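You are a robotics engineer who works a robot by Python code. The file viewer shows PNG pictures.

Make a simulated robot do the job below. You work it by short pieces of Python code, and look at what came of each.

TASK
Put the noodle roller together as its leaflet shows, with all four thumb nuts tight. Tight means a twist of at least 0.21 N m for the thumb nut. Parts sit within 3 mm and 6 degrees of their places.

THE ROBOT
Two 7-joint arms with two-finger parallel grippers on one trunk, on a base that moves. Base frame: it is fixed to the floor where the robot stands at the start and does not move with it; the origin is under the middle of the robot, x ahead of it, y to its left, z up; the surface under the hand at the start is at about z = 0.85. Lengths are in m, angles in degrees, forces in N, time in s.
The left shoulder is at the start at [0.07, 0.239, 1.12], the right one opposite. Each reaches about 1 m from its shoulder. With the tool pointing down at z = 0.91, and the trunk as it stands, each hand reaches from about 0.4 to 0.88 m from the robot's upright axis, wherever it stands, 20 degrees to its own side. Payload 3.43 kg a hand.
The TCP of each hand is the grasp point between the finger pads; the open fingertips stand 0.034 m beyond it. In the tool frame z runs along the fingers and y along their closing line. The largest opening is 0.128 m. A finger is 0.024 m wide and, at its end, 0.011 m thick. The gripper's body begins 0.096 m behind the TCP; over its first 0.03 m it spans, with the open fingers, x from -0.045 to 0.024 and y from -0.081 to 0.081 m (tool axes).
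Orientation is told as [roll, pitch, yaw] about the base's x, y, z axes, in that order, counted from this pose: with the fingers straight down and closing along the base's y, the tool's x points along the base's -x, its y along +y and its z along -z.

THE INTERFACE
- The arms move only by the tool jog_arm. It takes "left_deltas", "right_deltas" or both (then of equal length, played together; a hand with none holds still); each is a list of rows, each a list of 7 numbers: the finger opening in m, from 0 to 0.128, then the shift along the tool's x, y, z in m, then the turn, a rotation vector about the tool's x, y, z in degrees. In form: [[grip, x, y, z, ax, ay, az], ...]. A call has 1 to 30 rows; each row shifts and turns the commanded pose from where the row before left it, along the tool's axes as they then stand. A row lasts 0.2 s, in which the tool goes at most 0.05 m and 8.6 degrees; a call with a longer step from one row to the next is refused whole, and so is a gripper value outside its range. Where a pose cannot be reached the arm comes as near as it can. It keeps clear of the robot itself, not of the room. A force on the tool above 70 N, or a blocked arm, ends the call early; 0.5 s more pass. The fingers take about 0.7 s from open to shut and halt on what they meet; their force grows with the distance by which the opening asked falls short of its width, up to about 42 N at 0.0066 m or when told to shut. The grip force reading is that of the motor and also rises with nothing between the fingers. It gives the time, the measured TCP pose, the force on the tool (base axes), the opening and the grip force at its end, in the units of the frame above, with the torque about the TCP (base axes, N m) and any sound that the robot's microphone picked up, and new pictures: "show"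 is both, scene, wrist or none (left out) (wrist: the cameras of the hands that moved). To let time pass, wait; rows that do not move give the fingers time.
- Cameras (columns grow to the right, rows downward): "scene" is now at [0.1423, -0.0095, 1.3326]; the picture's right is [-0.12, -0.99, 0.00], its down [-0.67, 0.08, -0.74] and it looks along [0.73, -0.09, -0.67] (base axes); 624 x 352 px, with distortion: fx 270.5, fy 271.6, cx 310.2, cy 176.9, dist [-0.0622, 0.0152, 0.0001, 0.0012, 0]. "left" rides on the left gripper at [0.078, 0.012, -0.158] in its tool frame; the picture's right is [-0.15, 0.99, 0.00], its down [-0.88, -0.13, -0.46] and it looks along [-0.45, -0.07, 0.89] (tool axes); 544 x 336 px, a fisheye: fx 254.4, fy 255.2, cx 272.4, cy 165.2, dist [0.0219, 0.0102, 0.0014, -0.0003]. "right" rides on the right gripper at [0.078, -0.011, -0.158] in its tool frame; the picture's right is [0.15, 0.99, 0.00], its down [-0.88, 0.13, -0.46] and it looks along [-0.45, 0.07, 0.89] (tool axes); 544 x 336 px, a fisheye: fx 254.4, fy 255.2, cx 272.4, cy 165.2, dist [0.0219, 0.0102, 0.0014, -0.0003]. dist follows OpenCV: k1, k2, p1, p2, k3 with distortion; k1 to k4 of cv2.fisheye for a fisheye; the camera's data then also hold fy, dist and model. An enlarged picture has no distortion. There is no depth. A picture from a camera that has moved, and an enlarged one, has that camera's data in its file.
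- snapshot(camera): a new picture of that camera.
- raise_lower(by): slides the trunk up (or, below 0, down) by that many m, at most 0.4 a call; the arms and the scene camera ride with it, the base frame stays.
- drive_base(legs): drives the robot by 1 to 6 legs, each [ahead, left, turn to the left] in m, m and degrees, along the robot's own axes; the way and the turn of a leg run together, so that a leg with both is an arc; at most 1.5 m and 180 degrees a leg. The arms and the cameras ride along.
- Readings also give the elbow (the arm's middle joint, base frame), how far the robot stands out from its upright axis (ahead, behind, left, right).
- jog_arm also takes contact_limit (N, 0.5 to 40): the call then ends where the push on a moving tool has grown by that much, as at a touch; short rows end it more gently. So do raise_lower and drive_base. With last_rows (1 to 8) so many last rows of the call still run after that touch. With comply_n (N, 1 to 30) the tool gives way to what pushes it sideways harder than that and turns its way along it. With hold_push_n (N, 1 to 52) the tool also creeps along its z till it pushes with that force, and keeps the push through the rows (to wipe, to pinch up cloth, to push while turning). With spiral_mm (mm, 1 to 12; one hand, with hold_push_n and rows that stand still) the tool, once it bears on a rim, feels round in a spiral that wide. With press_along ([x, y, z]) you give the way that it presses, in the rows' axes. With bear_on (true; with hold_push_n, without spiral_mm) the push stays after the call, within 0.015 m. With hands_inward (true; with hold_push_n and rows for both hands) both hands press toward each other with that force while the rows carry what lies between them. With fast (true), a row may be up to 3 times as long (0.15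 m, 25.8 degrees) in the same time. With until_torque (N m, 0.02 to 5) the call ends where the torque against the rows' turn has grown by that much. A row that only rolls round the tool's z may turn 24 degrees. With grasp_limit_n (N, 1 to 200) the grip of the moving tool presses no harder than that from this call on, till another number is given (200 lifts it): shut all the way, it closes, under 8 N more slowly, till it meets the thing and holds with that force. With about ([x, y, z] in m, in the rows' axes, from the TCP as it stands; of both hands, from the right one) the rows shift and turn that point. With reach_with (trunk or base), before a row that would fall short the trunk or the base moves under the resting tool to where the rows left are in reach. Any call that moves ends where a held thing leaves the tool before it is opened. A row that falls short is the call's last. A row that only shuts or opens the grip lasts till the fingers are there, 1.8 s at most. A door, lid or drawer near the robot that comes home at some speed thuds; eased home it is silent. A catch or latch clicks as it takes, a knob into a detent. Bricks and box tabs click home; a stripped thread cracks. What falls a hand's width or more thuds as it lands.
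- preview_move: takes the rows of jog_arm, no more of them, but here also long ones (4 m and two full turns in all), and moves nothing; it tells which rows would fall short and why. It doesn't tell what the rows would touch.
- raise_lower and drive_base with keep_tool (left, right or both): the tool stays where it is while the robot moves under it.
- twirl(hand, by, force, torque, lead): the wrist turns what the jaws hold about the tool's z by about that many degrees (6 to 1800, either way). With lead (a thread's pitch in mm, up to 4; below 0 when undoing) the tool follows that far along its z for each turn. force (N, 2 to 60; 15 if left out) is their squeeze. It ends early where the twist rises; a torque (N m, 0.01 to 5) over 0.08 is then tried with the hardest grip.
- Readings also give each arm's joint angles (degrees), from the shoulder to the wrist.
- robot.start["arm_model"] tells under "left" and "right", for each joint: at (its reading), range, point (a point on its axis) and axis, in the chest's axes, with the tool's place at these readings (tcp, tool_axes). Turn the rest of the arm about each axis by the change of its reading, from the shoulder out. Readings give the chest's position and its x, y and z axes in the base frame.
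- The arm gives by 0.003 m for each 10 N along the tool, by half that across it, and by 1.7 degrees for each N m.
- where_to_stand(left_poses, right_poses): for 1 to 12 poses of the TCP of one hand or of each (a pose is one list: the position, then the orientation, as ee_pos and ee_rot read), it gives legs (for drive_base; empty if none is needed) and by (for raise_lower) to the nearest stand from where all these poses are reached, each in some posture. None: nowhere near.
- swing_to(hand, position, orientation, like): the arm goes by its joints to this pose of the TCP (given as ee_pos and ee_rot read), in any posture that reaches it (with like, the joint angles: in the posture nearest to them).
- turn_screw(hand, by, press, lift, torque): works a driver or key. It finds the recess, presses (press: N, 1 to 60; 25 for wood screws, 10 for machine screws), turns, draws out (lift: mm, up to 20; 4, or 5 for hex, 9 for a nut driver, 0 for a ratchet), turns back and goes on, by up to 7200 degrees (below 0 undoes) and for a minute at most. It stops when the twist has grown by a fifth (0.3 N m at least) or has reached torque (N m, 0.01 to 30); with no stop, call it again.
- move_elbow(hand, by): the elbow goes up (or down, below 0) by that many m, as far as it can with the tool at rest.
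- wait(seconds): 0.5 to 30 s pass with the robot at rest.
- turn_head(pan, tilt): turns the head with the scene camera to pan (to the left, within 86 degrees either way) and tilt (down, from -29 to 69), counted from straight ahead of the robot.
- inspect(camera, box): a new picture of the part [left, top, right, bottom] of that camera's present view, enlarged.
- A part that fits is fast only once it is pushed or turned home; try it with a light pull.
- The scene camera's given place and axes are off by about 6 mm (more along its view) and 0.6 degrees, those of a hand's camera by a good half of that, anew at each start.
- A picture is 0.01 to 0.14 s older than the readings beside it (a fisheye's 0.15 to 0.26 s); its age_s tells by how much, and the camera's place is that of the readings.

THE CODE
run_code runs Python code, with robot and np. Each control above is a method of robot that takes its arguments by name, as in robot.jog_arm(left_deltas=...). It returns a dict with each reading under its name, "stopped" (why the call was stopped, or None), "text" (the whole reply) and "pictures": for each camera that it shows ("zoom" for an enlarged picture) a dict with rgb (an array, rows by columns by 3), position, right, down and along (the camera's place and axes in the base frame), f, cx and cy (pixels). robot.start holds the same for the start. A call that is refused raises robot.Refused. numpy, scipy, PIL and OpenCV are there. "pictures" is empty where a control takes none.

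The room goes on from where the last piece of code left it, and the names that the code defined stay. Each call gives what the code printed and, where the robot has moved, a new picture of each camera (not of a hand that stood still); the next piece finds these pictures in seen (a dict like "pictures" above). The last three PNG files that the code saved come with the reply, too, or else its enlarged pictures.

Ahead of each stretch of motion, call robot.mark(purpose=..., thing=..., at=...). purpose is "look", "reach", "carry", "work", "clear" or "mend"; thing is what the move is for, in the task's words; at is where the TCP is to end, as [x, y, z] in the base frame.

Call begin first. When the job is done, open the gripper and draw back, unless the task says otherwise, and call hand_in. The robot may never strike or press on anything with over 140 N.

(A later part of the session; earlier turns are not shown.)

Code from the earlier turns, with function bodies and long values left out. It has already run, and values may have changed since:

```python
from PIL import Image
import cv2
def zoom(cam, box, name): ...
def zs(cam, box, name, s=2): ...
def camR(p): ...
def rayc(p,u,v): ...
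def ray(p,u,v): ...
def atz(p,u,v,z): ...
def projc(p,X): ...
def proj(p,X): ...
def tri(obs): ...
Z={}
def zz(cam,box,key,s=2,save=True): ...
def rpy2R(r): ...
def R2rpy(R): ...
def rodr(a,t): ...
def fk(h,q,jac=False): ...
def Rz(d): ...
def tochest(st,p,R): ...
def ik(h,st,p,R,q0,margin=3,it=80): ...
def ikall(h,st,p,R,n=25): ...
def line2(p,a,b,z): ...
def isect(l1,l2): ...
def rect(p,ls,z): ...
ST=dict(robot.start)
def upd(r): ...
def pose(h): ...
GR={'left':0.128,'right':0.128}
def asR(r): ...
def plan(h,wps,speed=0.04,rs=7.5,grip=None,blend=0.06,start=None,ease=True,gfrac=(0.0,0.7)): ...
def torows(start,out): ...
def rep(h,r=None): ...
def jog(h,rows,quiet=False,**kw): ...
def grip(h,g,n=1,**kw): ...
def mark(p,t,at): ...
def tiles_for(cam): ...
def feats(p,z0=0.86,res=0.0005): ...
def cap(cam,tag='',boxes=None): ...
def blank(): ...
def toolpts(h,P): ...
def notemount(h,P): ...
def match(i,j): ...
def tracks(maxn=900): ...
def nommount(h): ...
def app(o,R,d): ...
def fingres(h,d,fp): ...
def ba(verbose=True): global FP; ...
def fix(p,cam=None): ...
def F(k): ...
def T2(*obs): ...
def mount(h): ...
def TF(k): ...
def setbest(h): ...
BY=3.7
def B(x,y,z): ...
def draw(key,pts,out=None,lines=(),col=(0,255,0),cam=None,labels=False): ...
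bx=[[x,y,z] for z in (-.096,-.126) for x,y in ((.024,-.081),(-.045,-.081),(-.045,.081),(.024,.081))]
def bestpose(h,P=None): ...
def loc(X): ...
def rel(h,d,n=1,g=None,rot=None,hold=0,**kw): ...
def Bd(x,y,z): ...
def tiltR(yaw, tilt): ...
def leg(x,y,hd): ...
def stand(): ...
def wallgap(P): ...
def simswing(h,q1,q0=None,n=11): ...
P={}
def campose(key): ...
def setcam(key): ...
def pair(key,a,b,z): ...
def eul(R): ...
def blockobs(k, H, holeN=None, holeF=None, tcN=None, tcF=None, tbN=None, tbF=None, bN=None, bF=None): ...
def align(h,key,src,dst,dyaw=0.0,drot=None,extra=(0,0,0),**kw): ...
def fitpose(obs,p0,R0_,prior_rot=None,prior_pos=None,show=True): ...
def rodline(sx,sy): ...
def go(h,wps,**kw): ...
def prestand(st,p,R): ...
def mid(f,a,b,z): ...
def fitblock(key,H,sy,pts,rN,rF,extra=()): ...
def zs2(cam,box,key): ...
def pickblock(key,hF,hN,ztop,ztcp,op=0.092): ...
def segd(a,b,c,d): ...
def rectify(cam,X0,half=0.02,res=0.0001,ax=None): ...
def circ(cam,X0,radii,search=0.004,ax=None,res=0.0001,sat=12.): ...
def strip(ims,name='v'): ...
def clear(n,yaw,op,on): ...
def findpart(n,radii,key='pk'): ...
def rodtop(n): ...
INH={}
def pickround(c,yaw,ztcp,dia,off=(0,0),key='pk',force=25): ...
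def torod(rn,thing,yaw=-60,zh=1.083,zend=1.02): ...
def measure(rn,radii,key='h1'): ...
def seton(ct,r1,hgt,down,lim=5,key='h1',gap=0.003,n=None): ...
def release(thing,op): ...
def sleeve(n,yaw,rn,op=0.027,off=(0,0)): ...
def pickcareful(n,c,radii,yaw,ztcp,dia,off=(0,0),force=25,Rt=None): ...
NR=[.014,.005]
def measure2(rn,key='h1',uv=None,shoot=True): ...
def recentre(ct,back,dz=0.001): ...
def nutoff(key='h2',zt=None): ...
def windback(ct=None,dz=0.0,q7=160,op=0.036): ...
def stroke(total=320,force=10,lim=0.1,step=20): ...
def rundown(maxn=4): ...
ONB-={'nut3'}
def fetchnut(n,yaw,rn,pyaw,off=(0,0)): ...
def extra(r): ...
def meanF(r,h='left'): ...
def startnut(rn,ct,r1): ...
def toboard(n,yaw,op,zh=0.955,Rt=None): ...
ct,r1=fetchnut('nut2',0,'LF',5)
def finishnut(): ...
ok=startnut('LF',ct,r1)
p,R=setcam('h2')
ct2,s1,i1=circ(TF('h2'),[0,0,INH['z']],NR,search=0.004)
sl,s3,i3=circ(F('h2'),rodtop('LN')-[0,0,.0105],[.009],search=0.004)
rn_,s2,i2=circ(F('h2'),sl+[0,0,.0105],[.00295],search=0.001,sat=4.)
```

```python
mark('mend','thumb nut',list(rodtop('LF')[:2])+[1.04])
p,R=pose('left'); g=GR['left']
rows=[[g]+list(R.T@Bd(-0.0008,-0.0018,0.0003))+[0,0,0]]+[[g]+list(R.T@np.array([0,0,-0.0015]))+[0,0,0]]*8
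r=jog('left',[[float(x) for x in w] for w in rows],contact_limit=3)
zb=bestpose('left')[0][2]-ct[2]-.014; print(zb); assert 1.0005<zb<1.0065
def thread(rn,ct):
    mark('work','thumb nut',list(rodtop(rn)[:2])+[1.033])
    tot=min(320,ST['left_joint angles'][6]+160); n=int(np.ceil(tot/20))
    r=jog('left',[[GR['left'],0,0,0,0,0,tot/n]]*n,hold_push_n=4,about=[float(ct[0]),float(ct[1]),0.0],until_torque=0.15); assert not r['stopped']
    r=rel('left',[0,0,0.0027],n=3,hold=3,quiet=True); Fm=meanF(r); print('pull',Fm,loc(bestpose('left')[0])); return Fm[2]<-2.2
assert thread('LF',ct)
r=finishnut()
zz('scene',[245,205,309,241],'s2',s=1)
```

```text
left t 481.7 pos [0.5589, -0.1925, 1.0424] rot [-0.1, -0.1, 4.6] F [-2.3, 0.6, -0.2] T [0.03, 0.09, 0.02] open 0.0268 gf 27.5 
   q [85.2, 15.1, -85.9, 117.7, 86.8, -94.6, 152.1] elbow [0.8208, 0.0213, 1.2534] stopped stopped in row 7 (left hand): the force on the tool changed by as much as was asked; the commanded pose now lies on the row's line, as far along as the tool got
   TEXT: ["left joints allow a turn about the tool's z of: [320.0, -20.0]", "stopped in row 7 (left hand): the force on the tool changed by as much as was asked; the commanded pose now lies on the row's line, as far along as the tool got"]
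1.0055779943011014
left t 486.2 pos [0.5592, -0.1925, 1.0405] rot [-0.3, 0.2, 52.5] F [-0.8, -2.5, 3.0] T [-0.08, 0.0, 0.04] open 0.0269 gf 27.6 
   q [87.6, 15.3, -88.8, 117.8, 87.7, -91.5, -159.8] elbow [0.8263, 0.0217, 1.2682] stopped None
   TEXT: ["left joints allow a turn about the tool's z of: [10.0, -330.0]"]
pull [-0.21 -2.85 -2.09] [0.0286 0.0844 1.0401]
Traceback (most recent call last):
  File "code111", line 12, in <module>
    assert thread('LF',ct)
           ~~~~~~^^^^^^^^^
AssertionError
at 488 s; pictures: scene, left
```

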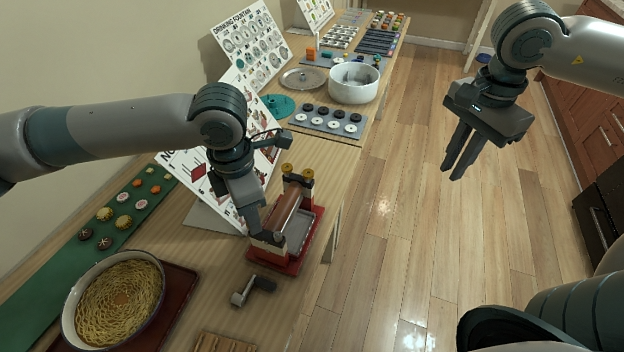

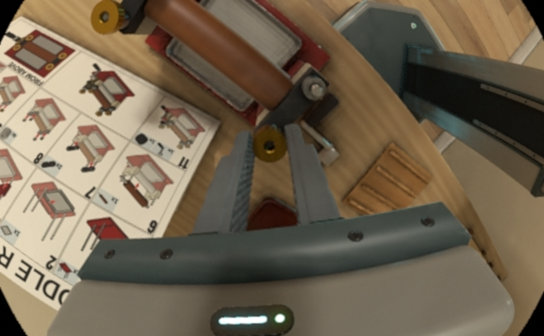

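```python
r=finishnut()
zz('scene',[245,205,309,241],'s2',s=1)
```

```text
nut in tool [ 0.9  -0.4  24.18] 2.32 tool [0.0286 0.0872 1.0418] [-0.23  0.1  52.54]
left t 496.8 pos [0.5591, -0.1924, 1.04] rot [-0.3, -0.2, 52.4] F [1.7, 3.0, 2.1] T [0.05, -0.08, 0.02] open 0.0266 gf 10.2 
   q [87.2, 15.1, -87.7, 117.6, 87.9, -92.9, -160.0] elbow [0.8236, 0.0185, 1.2643] stopped None
   TEXT: ["left joints allow a turn about the tool's z of: [10.0, -330.0]"]
turned 320 z 1.0402
left t 506.0 pos [0.5595, -0.1914, 1.0373] rot [0.1, 0.0, 52.4] F [1.2, 2.5, 0.2] T [0.04, -0.11, 0.03] open 0.027 gf 11.5 
   q [86.4, 15.3, -87.5, 117.4, 87.6, -92.9, -160.3] elbow [0.8263, 0.0217, 1.2614] stopped None
   TEXT: ["left joints allow a turn about the tool's z of: [10.0, -330.0]"]
turned 320 z 1.0378
left t 515.3 pos [0.5597, -0.1912, 1.037] rot [0.2, -0.1, 52.8] F [0.5, 3.0, 0.4] T [0.08, -0.02, 0.01] open 0.0269 gf 8.0 
   q [86.7, 15.3, -88.3, 117.4, 87.6, -92.2, -160.0] elbow [0.8253, 0.0223, 1.261] stopped None
   TEXT: ["left joints allow a turn about the tool's z of: [10.0, -330.0]"]
turned 320 z 1.0369
left t 523.4 pos [0.5601, -0.1918, 1.035] rot [-0.1, 0.0, 174.0] F [1.8, 1.7, 0.2] T [0.04, 0.0, -0.15] open 0.0269 gf 9.7 
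   q [85.5, 15.1, -86.2, 117.5, 87.2, -94.3, -38.6] elbow [0.8257, 0.0202, 1.2497] stopped stopped in row 11 (left hand): the torque grew by the amount asked; the commanded pose is now the measured one
   TEXT: ["left joints allow a turn about the tool's z of: [130.0, -210.0]", 'stopped in row 11 (left hand): the torque grew by the amount asked; the commanded pose is now the measured one']
turned 199 z 1.0342
base [-0.01, 0.01, 0.11]
left t 528.2 pos [0.56, -0.1916, 1.0348] rot [0.0, -0.2, 154.2] F [1.8, 2.2, -1.2] T [-0.02, 0.02, -0.11] open 0.0261 gf 38.5 
   q [85.6, 15.1, -86.4, 117.5, 87.4, -94.1, -58.4] elbow [0.8234, 0.0245, 1.2503] stopped stopped in row 9 (left hand): the torque grew by the amount asked; the commanded pose is now the measured one
   TEXT: ["left joints allow a turn about the tool's z of: [110.0, -230.0]", 'stopped in row 9 (left hand): the torque grew by the amount asked; the commanded pose is now the measured one']
tightened by 20.0 ['stopped in row 9 (left hand): the torque grew by the amount asked; the commanded pose is now the measured one'] nut top z 1.0119
at 528 s; pictures: scene, left, s2.png
```

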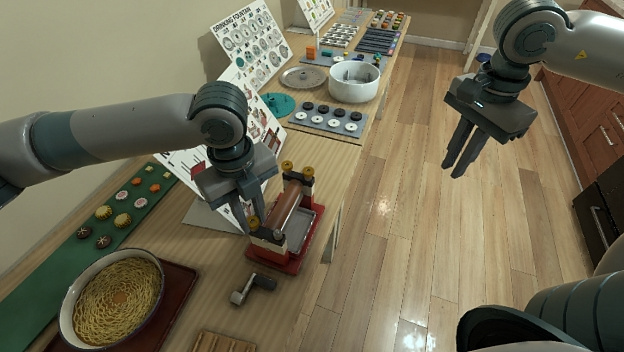

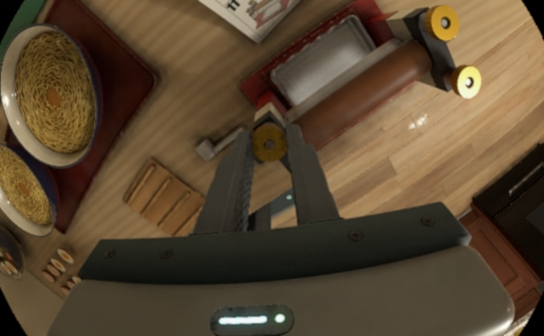

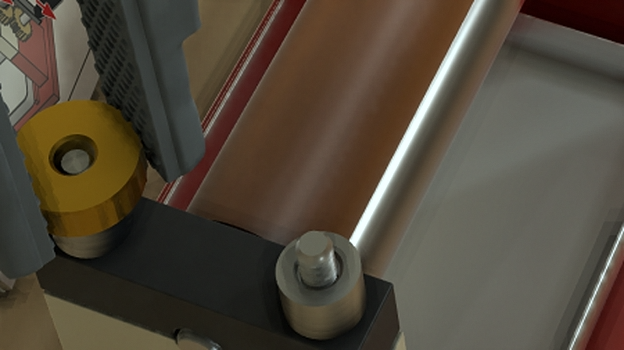

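```python
zz('scene',[170,80,300,230],'g1',save=False)
draw('g1',toolpts('left',bx),lines=[(0,1),(1,2),(2,3),(3,0),(4,5),(5,6),(6,7),(7,4),(0,4),(1,5),(2,6),(3,7)])
c4,sc,im=circ(F('bd6'),P['nut4'],NR,search=.004); print(c4,sc,P['nut4'])
print('peg',T2(('bd6',80,706),('bd4',600,396),('bd1',747,284),('bd3',25,750)),'nut',T2(('bd6',165,729),('bd4',560,355),('bd1',711,249)))
ONB-={'nut1','nut2'}
```

```text
[1.0298 0.4928 0.8738] 2.0481951236724854 [1.0317 0.494  0.8738]
peg (array([1.0226, 0.4749, 0.8666]), [1.3, 0.4, 0.3, 0.8]) nut (array([1.0301, 0.4933, 0.8725]), [0.1, 0.2, 0.2])
at 528 s; pictures: g1.png
```

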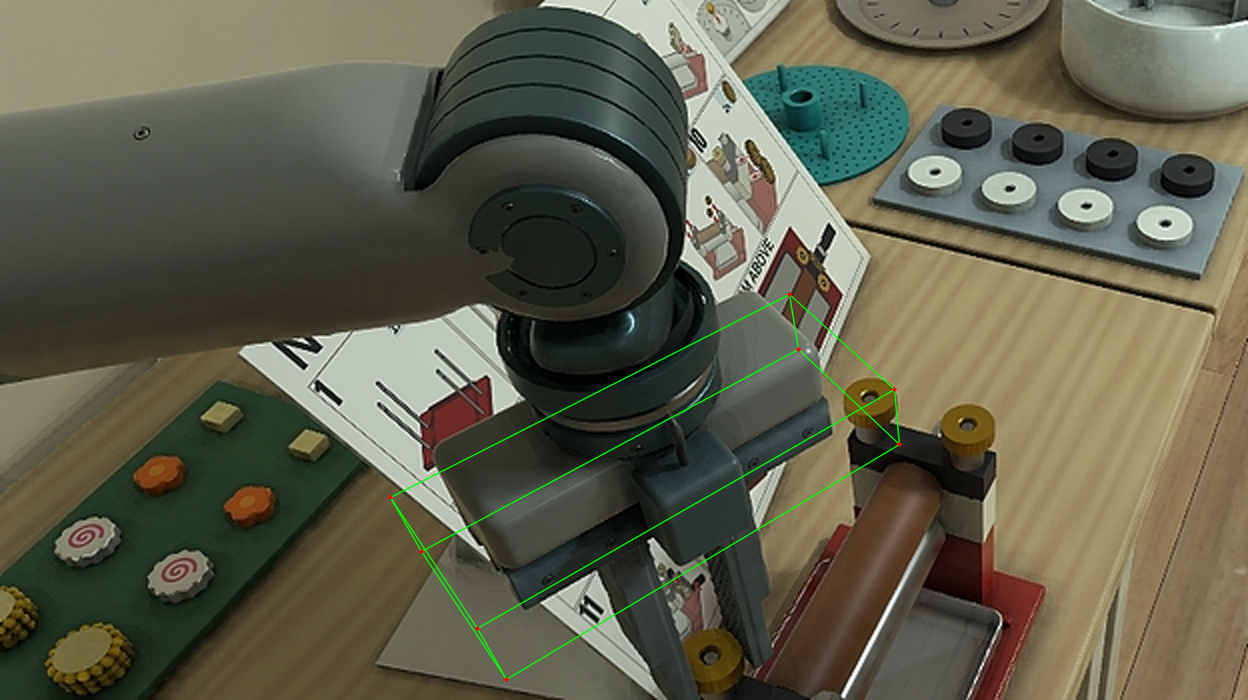

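```python
P['nut4']=np.array([1.030,0.493,0.8738])
release('thumb nut',0.037)
toboard('nut4',38,0.037,zh=0.957) if False else None
p,R=setbest('left'); c=P['nut4']; y0=R2rpy(R)[2]-360; yy=lambda s:[0,0,y0+(38-y0)*s]; print(y0)
mark('reach','thumb nut',[c[0],c[1],0.897])
go('left',[([p[0],p[1],1.085],yy(.04)),([0.70,-0.06,1.085],yy(.33)),([0.85,0.15,1.06],yy(.62)),([c[0]-0.04,c[1]-0.06,1.0],yy(.93)),([c[0]-0.004,c[1],0.955],yy(1))],speed=0.048,rs=8.5,blend=0.05,grip=0.037)
c,sc,im=findpart('nut4',NR); assert sc>1.9 and np.linalg.norm(c-P['nut4'])<0.005
pickcareful('nut4',c,NR,38,0.8975,0.028,force=30)
p,R=pose('left'); t=rodtop('LN'); mark('carry','thumb nut',[t[0],t[1],1.04])
go('left',[(p+[-0.015,0,0.12],None),([0.85,0.14,1.06],[0,0,20]),([0.655,-0.11,1.10],[0,0,5]),([t[0],t[1],1.108],[0,0,-2])],speed=0.047,blend=0.05)
ct,r1=measure2('LN')
```

```text
-205.40796791820443
long path 31
left t 536.2 pos [1.0217, 0.4841, 0.9573] rot [-0.3, 0.1, 35.4] F [0.0, 0.5, -0.2] T [0.02, 0.02, -0.01] open 0.0371 gf 0.1 
   q [75.6, 103.7, -95.0, 87.8, 94.4, -70.8, 63.9] elbow [0.7226, 0.6092, 1.2973] stopped None
   TEXT: ["left joints allow a turn about the tool's z of: [230.0, -100.0]"]
left t 536.9 pos [1.0274, 0.4934, 0.9505] rot [-0.2, 0.1, 37.9] F [0.1, -0.3, 0.7] T [-0.03, 0.03, 0.02] open 0.0371 gf 0.0 
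   q [75.2, 103.1, -95.7, 85.5, 95.3, -70.0, 64.4] elbow [0.7246, 0.6093, 1.3011] stopped None
   TEXT: ["left joints allow a turn about the tool's z of: [230.0, -100.0]"]
nut4 found [1.0312 0.4964 0.8738] shift mm [1.2 3.4 0. ] score 2.01
nut4 found [1.0295 0.4931 0.8738] shift mm [-0.5  0.1  0. ] score 1.95
corr [-0.0015 -0.0023 -0.0161]
left t 540.4 pos [1.0304, 0.4931, 0.8965] rot [0.0, 0.2, 38.0] F [-0.8, 0.7, 0.0] T [0.01, -0.02, 0.0] open 0.0268 gf 27.5 
   q [72.0, 99.4, -101.8, 81.6, 98.2, -61.3, 62.9] elbow [0.7456, 0.5926, 1.2923] stopped None
   TEXT: ["left joints allow a turn about the tool's z of: [230.0, -110.0]"]
top at tool z 0.022639789027220414 offset [0.0009 0.0002 0.0226]
left t 546.4 pos [0.5016, -0.1949, 1.1066] rot [0.1, -0.1, -2.1] F [0.4, 0.4, -0.7] T [0.02, -0.03, 0.0] open 0.0268 gf 27.4 
   q [91.2, 8.0, -82.4, 117.9, 94.5, -96.4, 153.4] elbow [0.7878, -0.0217, 1.306] stopped None
   TEXT: ["left joints allow a turn about the tool's z of: [320.0, -20.0]"]
in hand [-0.3   0.2  22.64] 1.94 sleeve [-0.0264  0.0862  0.9985] rod [-0.0263  0.0867  1.009 ] 1.68 tool [-0.0279  0.0859  1.1064] [ 0.04 -0.16 -2.1 ]
at 546 s; pictures: scene, left, pkv.png, v.png
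```

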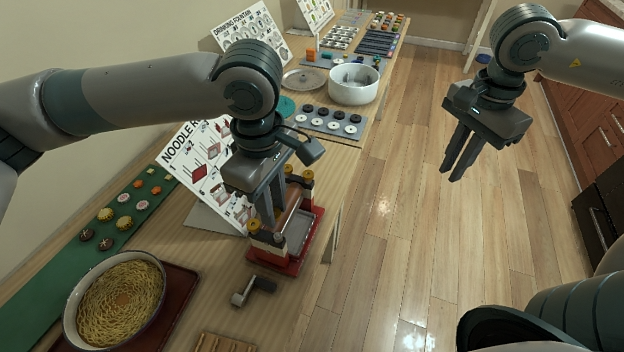

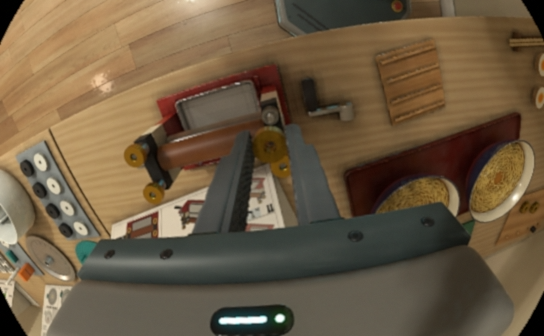

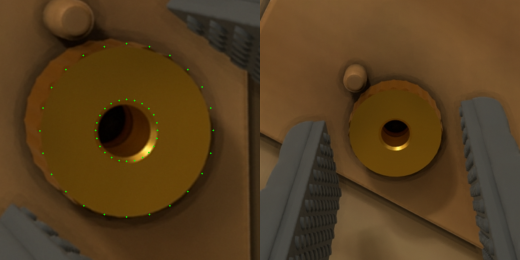

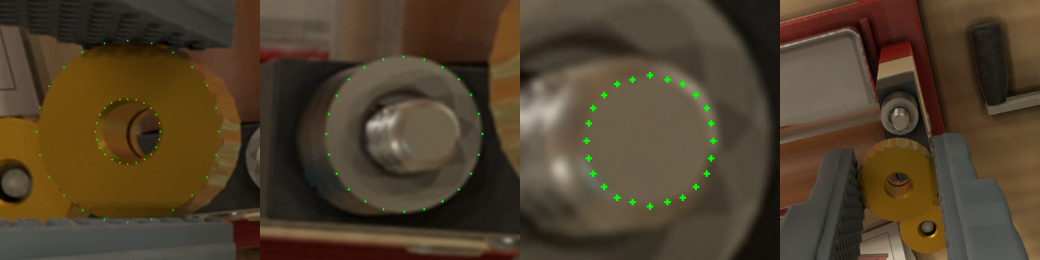

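```python
zb=seton(ct,r1+Bd(-0.0003,-0.0006,0),0.014,0.013,lim=3,gap=0.004,n=9); assert 1.0005<zb<1.0068,zb
ok=thread('LN',ct); print(ok)
```

```text
left t 550.1 pos [0.5032, -0.1947, 1.0409] rot [0.2, 0.0, -2.1] F [-1.5, 0.7, 0.4] T [0.04, 0.09, -0.01] open 0.0269 gf 27.7 
   q [85.6, 8.5, -87.7, 118.2, 86.9, -93.5, 152.7] elbow [0.7933, -0.0182, 1.2592] stopped stopped in row 8 (left hand): the force on the tool changed by as much as was asked; the commanded pose now lies on the row's line, as far along as the tool got
   TEXT: ["left joints allow a turn about the tool's z of: [320.0, -20.0]", "stopped in row 8 (left hand): the force on the tool changed by as much as was asked; the commanded pose now lies on the row's line, as far along as the tool got"]
tool [-0.0276  0.0858  1.041 ] part bottom z 1.0043
left t 554.7 pos [0.5028, -0.1946, 1.0399] rot [0.2, -0.1, 45.2] F [-1.5, 0.9, 4.8] T [-0.08, 0.01, 0.03] open 0.0269 gf 27.0 
   q [88.4, 8.5, -90.7, 118.0, 88.2, -89.9, -160.0] elbow [0.7934, -0.0224, 1.2798] stopped None
   TEXT: ["left joints allow a turn about the tool's z of: [10.0, -330.0]"]
pull [-2.3   1.24 -3.86] [-0.0277  0.0862  1.0396]
True
at 556 s; pictures: scene, left
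```

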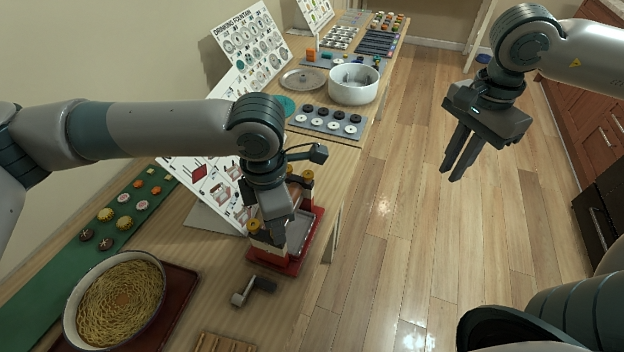

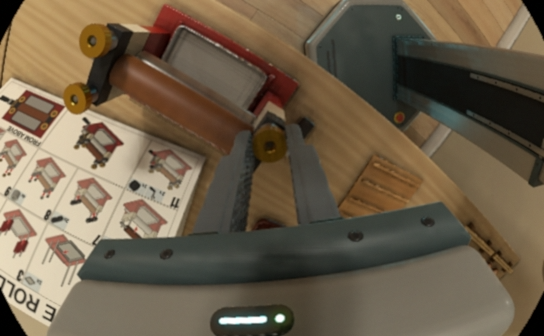

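```python
r=finishnut()
```

```text
nut in tool [ 0.    1.   23.84] 2.24 tool [-0.0262  0.0851  1.04  ] [ 0.25 -0.16 45.3 ]
left t 565.9 pos [0.5048, -0.1947, 1.0375] rot [0.2, -0.3, 45.3] F [3.5, 2.3, 0.2] T [0.05, -0.13, 0.01] open 0.0269 gf 8.6 
   q [88.3, 8.5, -90.6, 118.1, 88.2, -90.3, -159.9] elbow [0.796, -0.018, 1.2786] stopped None
   TEXT: ["left joints allow a turn about the tool's z of: [10.0, -330.0]"]
turned 320 z 1.0377
left t 576.5 pos [0.5046, -0.1952, 1.0367] rot [0.0, 0.5, 44.9] F [0.0, -3.0, 1.8] T [-0.09, 0.03, 0.03] open 0.0273 gf 10.7 
   q [87.8, 9.0, -90.1, 118.7, 87.5, -90.1, -160.1] elbow [0.7973, -0.017, 1.2718] stopped None
   TEXT: ["left joints allow a turn about the tool's z of: [10.0, -330.0]"]
turned 320 z 1.0375
left t 586.0 pos [0.5042, -0.1938, 1.0359] rot [-0.1, 0.0, 45.4] F [2.2, -2.2, -0.4] T [-0.06, -0.03, 0.05] open 0.0274 gf 9.8 
   q [87.9, 8.6, -90.8, 118.5, 87.3, -90.1, -159.4] elbow [0.7928, -0.0187, 1.2726] stopped None
   TEXT: ["left joints allow a turn about the tool's z of: [10.0, -330.0]"]
turned 320 z 1.0359
left t 594.4 pos [0.5041, -0.1954, 1.0332] rot [-0.1, 0.4, 177.5] F [0.5, 0.0, 1.1] T [-0.03, -0.06, -0.01] open 0.0268 gf 5.7 
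   q [86.3, 8.3, -88.9, 118.3, 86.7, -92.6, -27.3] elbow [0.7916, -0.0193, 1.2614] stopped stopped in row 12 (left hand): the torque grew by the amount asked; the commanded pose is now the measured one
   TEXT: ["left joints allow a turn about the tool's z of: [140.0, -200.0]", 'stopped in row 12 (left hand): the torque grew by the amount asked; the commanded pose is now the measured one']
turned 187 z 1.0333
base [-0.06, 0.07, -0.01]
left t 598.0 pos [0.5044, -0.1952, 1.0332] rot [0.1, 0.3, 165.8] F [-1.3, -2.6, -0.2] T [-0.09, 0.04, -0.15] open 0.0263 gf 38.9 
   q [86.4, 8.6, -89.0, 118.6, 86.6, -92.2, -39.1] elbow [0.7923, -0.0212, 1.2603] stopped stopped in row 6 (left hand): the torque grew by the amount asked; the commanded pose is now the measured one
   TEXT: ["left joints allow a turn about the tool's z of: [130.0, -210.0]", 'stopped in row 6 (left hand): the torque grew by the amount asked; the commanded pose is now the measured one']
tightened by 12.6 ['stopped in row 6 (left hand): the torque grew by the amount asked; the commanded pose is now the measured one'] nut top z 1.0109
at 598 s; pictures: scene, left, 692_zoom.png
```

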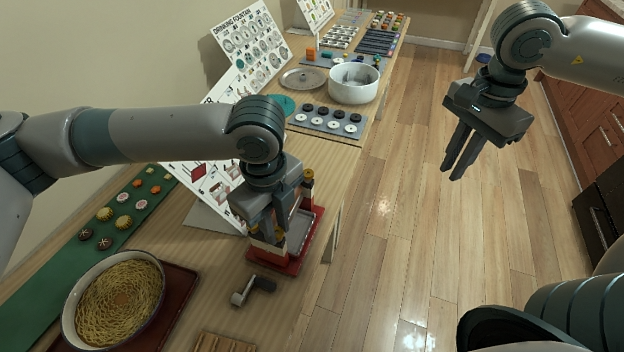

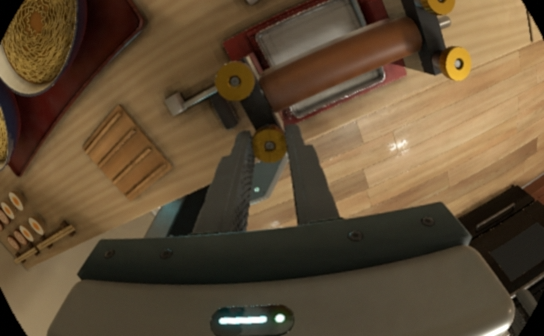

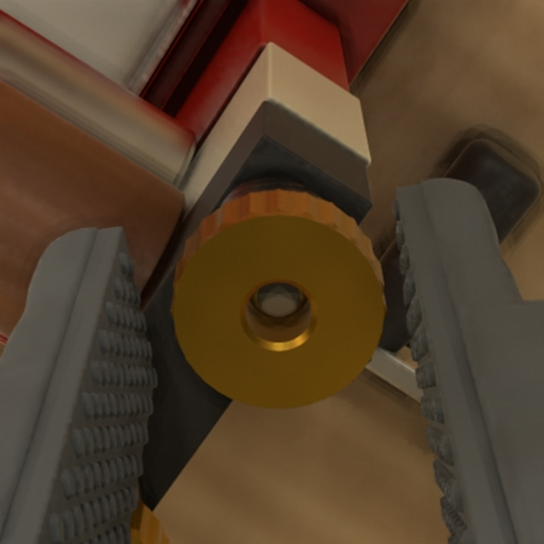

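```python
print(stand(),ST['left_joint angles'],ST['right_joint angles'])
SE=(0.26,0.20,48); SM=(0.08,-0.42,20)
TH=15
Rm=tiltR(BY-90,TH-90); print(Rm)
qr=np.array([85,50,-88,80,-90,85,-50.])
def show(h,st,L,q0):
    for n,p,R in L:
        q,e,W=ik(h,tuple(st)+(1.29,),p,R,q0); print('  ',n,round(e*1e3,1),q.round(0),'elb',W[3].round(2),'wr',W[5].round(2),round(np.linalg.norm(W[5]-W[1]),3))
show('right',SE,[('g1',[.925,.57,.897],tiltR(-65,TH)),('g2',[.907,.51,.897],tiltR(-45,TH)),('cap',[1.036,.626,.897],tiltR(-12,TH))],qr)
show('right',(0.27,0.235,52),[('cap',[1.036,.626,.897],tiltR(-12,TH))],qr)
show('right',SM,[('lo',B(0,-.13,.934),Rm),('lo pre',B(0,-.19,.934),Rm),('up',B(0,-.13,.97),Rm),('crank',[.545,-.11,.89],rpy2R([0,0,-77]))],np.array([70,60,-80,100,-40,30,-50.]))
best=[]
for xy in [(0.36,0.18),(0.34,0.12),(0.38,0.12)]:
  for z in (1.25,1.32):
    for mg,q,W in ikall('left',(0,0,0,1.29),[xy[0],xy[1],z],rpy2R([0,0,20]),25):
        if W[3][2]>1.45 and q[0]>60 and q[2]<0 and q[4]>0: best.append((np.hypot(*W[3][:2]).round(3),round(mg),xy,z,q.round(0),W[3].round(2)))
best.sort(key=lambda b:b[0])
for b in best[:8]: print(b)
```

```text
(0.2512, 0.1467, -45.3, 1.2877) [86.4, 8.6, -89.0, 118.6, 86.6, -92.2, -39.1] [104.4, 83.7, -91.5, 135.5, -79.9, 97.6, -41.3]
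[[-0.0167  0.9979 -0.0623]
 [ 0.2583  0.0645  0.9639]
 [ 0.9659  0.     -0.2588]]
   g1 0.0 [  79.   21.  -97.   59. -100.   89.  -28.] elb [0.85 0.3  1.21] wr [0.9  0.63 1.12] 0.7
   g2 0.0 [  79.   32.  -99.   82. -106.   87.  -35.] elb [0.88 0.23 1.22] wr [0.86 0.55 1.12] 0.624
   cap 0.1 [  78.   12.  -96.   29. -103.   73.  -99.] elb [0.81 0.36 1.2 ] wr [0.98 0.64 1.12] 0.758
   cap 0.0 [  79.   29.  -97.   55. -106.   75.  -86.] elb [0.88 0.33 1.21] wr [0.98 0.64 1.12] 0.71
   lo 0.0 [ 27.  64. -66. 120. -38.  18. -96.] elb [ 0.45 -0.94  1.11] wr [ 0.56 -0.64  1.  ] 0.447
   lo pre 0.1 [  20.   71.  -59.  118.  -25.   25. -110.] elb [ 0.43 -0.97  1.14] wr [ 0.56 -0.7   1.  ] 0.455
   up 0.0 [ 33.  67. -69. 124. -40.  16. -90.] elb [ 0.46 -0.94  1.13] wr [ 0.56 -0.64  1.03] 0.424
   crank 0.1 [  95.   -9. -125.   81.  -78.   56.    2.] elb [ 0.59 -0.39  1.31] wr [ 0.55 -0.11  1.13] 0.628
(np.float64(0.471), 6, (0.36, 0.18), 1.25, array([ 163.,   29., -141.,  136.,  140.,  -56.,   81.]), array([0.2 , 0.43, 1.65]))
(np.float64(0.474), 13, (0.38, 0.12), 1.25, array([ 154.,   25., -129.,  131.,  137.,  -59.,   91.]), array([0.26, 0.4 , 1.64]))
(np.float64(0.479), 4, (0.36, 0.18), 1.32, array([ 166.,   32., -135.,  128.,  145.,  -69.,   78.]), array([0.17, 0.45, 1.65]))
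(np.float64(0.484), 4, (0.36, 0.18), 1.32, array([ 166.,   33., -134.,  128.,  145.,  -70.,   79.]), array([0.18, 0.45, 1.65]))
(np.float64(0.509), 15, (0.34, 0.12), 1.32, array([ 152.,   32., -112.,  129.,  141.,  -75.,   99.]), array([0.25, 0.44, 1.62]))
(np.float64(0.516), 8, (0.34, 0.12), 1.25, array([ 147.,   31., -116.,  136.,  132.,  -65.,  104.]), array([0.28, 0.43, 1.61]))
(np.float64(0.539), 13, (0.38, 0.12), 1.25, array([ 141.,   32., -113.,  131.,  129.,  -70.,  103.]), array([0.31, 0.44, 1.58]))
(np.float64(0.557), 13, (0.38, 0.12), 1.25, array([ 136.,   33., -107.,  131.,  126.,  -75.,  106.]), array([0.33, 0.45, 1.56]))
at 598 s; pictures: none, as the robot has not moved
```

```python
print(list(Z.keys()))
s=robot.snapshot(camera='scene')['pictures']['scene']; Image.fromarray(cv2.resize(s['rgb'],None,fx=2,fy=2)).save('s.png')
import os; print(sorted(os.listdir('.')))
```

```text
['sA', 'sB', 'sC', 'sD', 'lA', 'lB', 'rA', 'rB', 'zl', 'a', 'b', 'sT', 'sP', 'rT', 'fR1', 'fR2', 'fL1', 'fL2', 'bd1', 'bd2', 'bk2', 't1', 't2', 't3', 'g1', 'bk2b', 'r1', 'bd3', 'bd4', 'h1', 'bd5', 'h2', 's2', 'r2', 'bd6', 'ro1', 'cr1', 's3', 'c1', 'ro2', 'bd7', 'pk', 'n1']
['.link', '.mark', '.new', '.shown', 'a.png', 'b.png', 'bd1.png', 'bd2.png', 'bd3.png', 'bd4.png', 'bd5.png', 'bd6.png', 'bk2.png', 'bk2b.png', 'blank.png', 'c.png', 'c1.png', 'cr1.png', 'fL1.png', 'fL2.png', 'fR1.png', 'fR2.png', 'g1.png', 'h1.png', 'h2.png', 'n1.png', 'now.json', 'pics', 'pkv.png', 'printed.txt', 'r1.png', 'r2.png', 'rT.png', 'ro1.png', 'ro2.png', 's.png', 's2.png', 's3.png', 'sP.png', 'sT.png', 't1.png', 't2.png', 't3.png', 'v.png', 'z1.png']
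at 598 s; pictures: s.png
```

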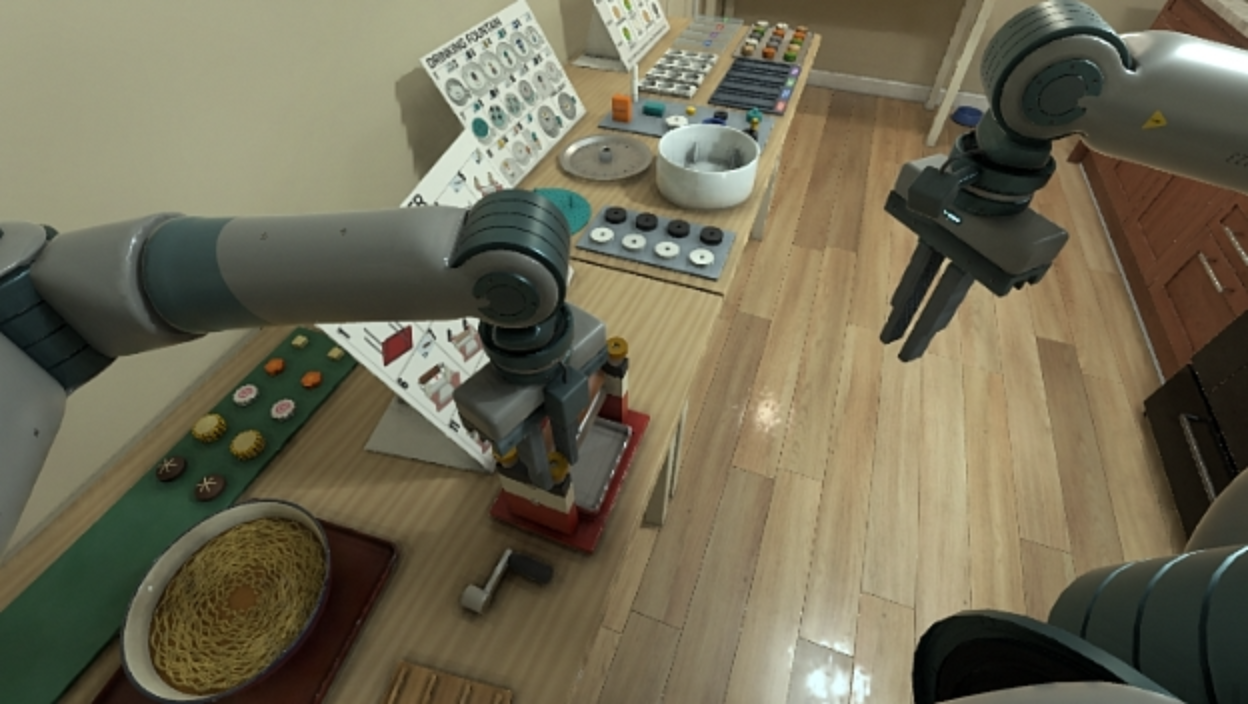

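```python
import glob,json
fs=sorted(glob.glob('pics/*_zoom.png'))
print(len(fs))
th=[]
for f in fs[:40]:
    im=np.array(Image.open(f).convert('RGB')); im=cv2.resize(im,(200,140),interpolation=cv2.INTER_AREA); cv2.putText(im,f[5:8],(2,14),0,.5,(255,0,0),2); th.append(im)
Image.fromarray(np.concatenate([np.concatenate(th[i:i+8],1) for i in range(0,40,8)],0)).save('v.png')
Image.fromarray(Z['cr1']['rgb']).save('a.png')
```

```text
234
at 598 s; pictures: v.png, a.png
```

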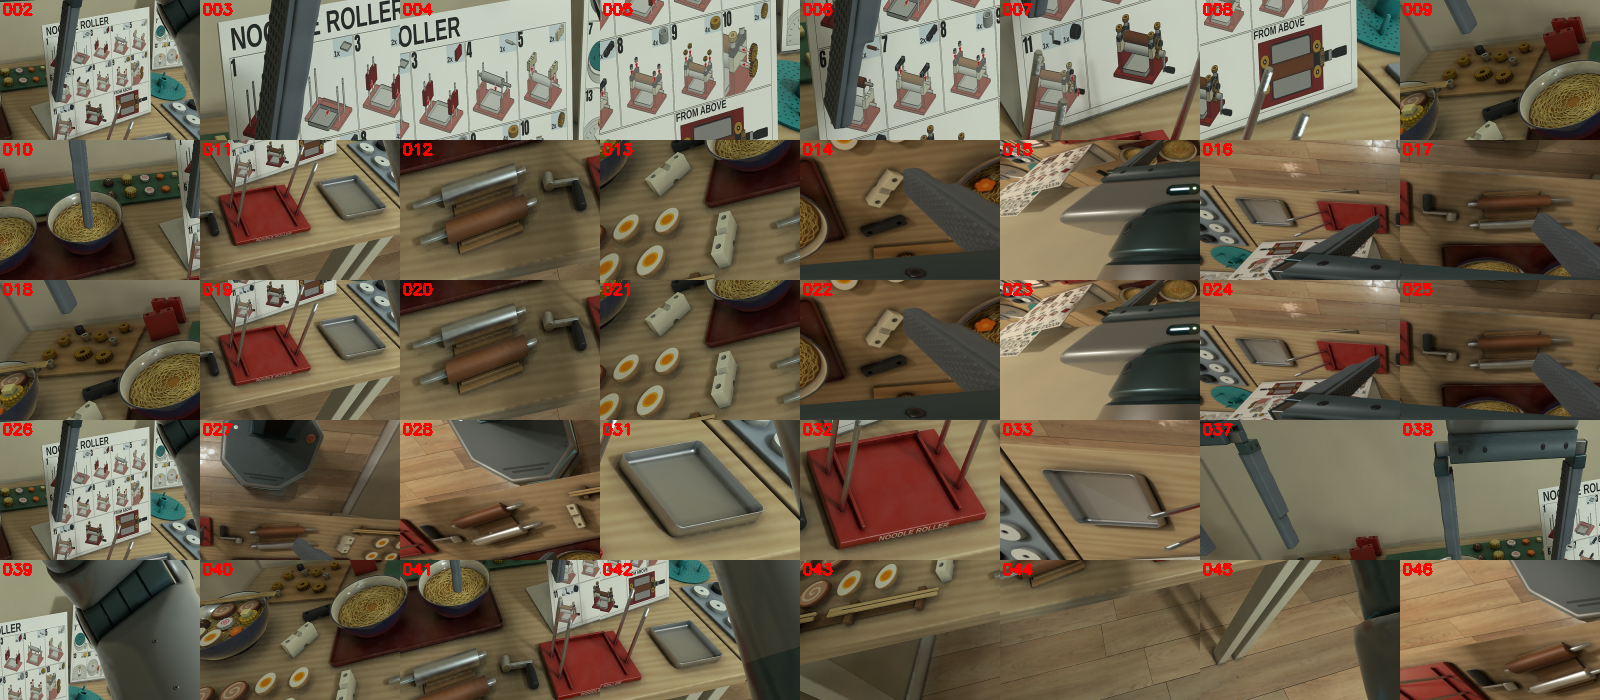

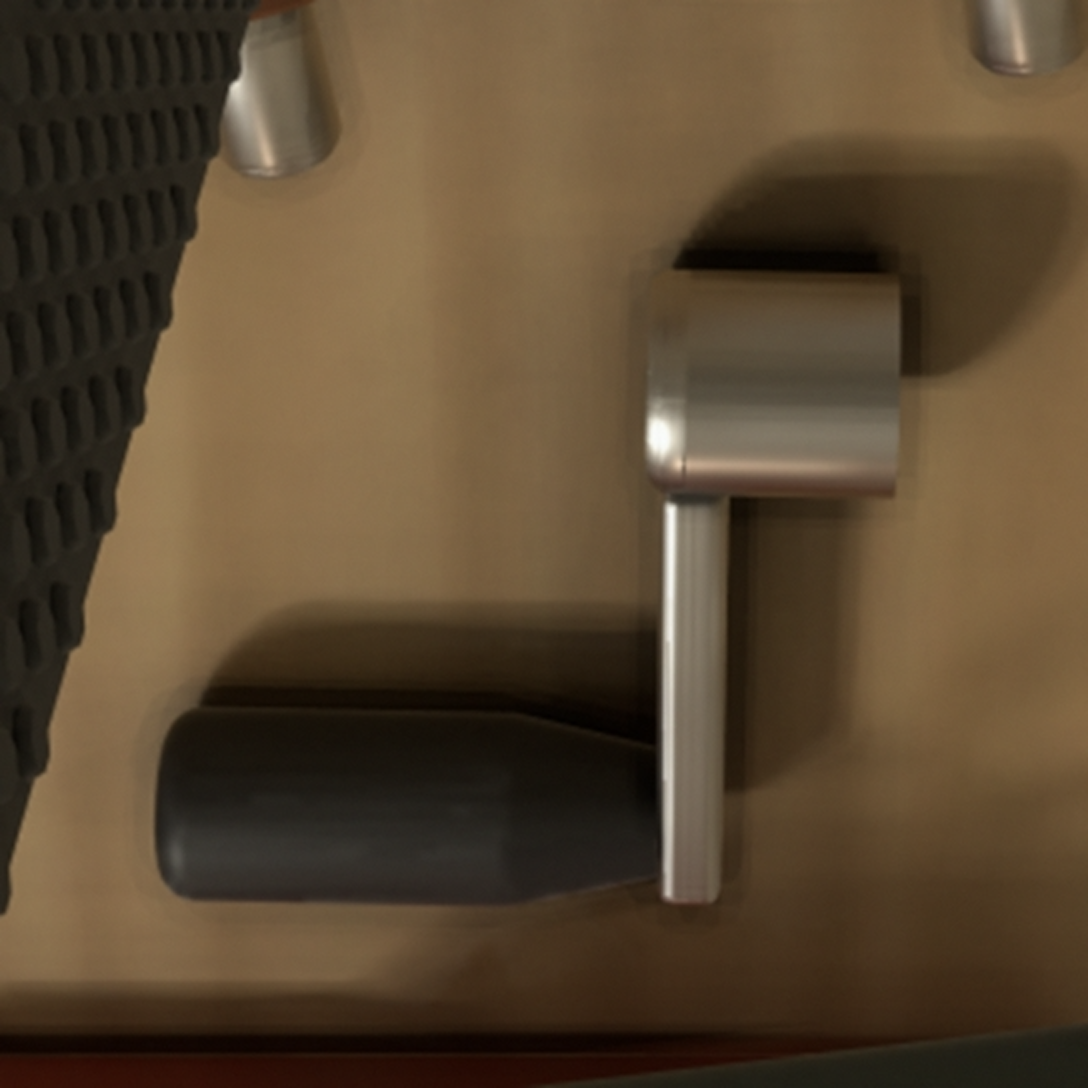

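```python
for n,f in (('a','005'),('b','007'),('c','008')):
    im=np.array(Image.open(f'pics/{f}_zoom.png').convert('RGB')); Image.fromarray(cv2.resize(im,None,fx=2.5,fy=2.5,interpolation=cv2.INTER_CUBIC)).save(n+'.png')
```

```text
at 598 s; pictures: a.png, b.png, c.png
```

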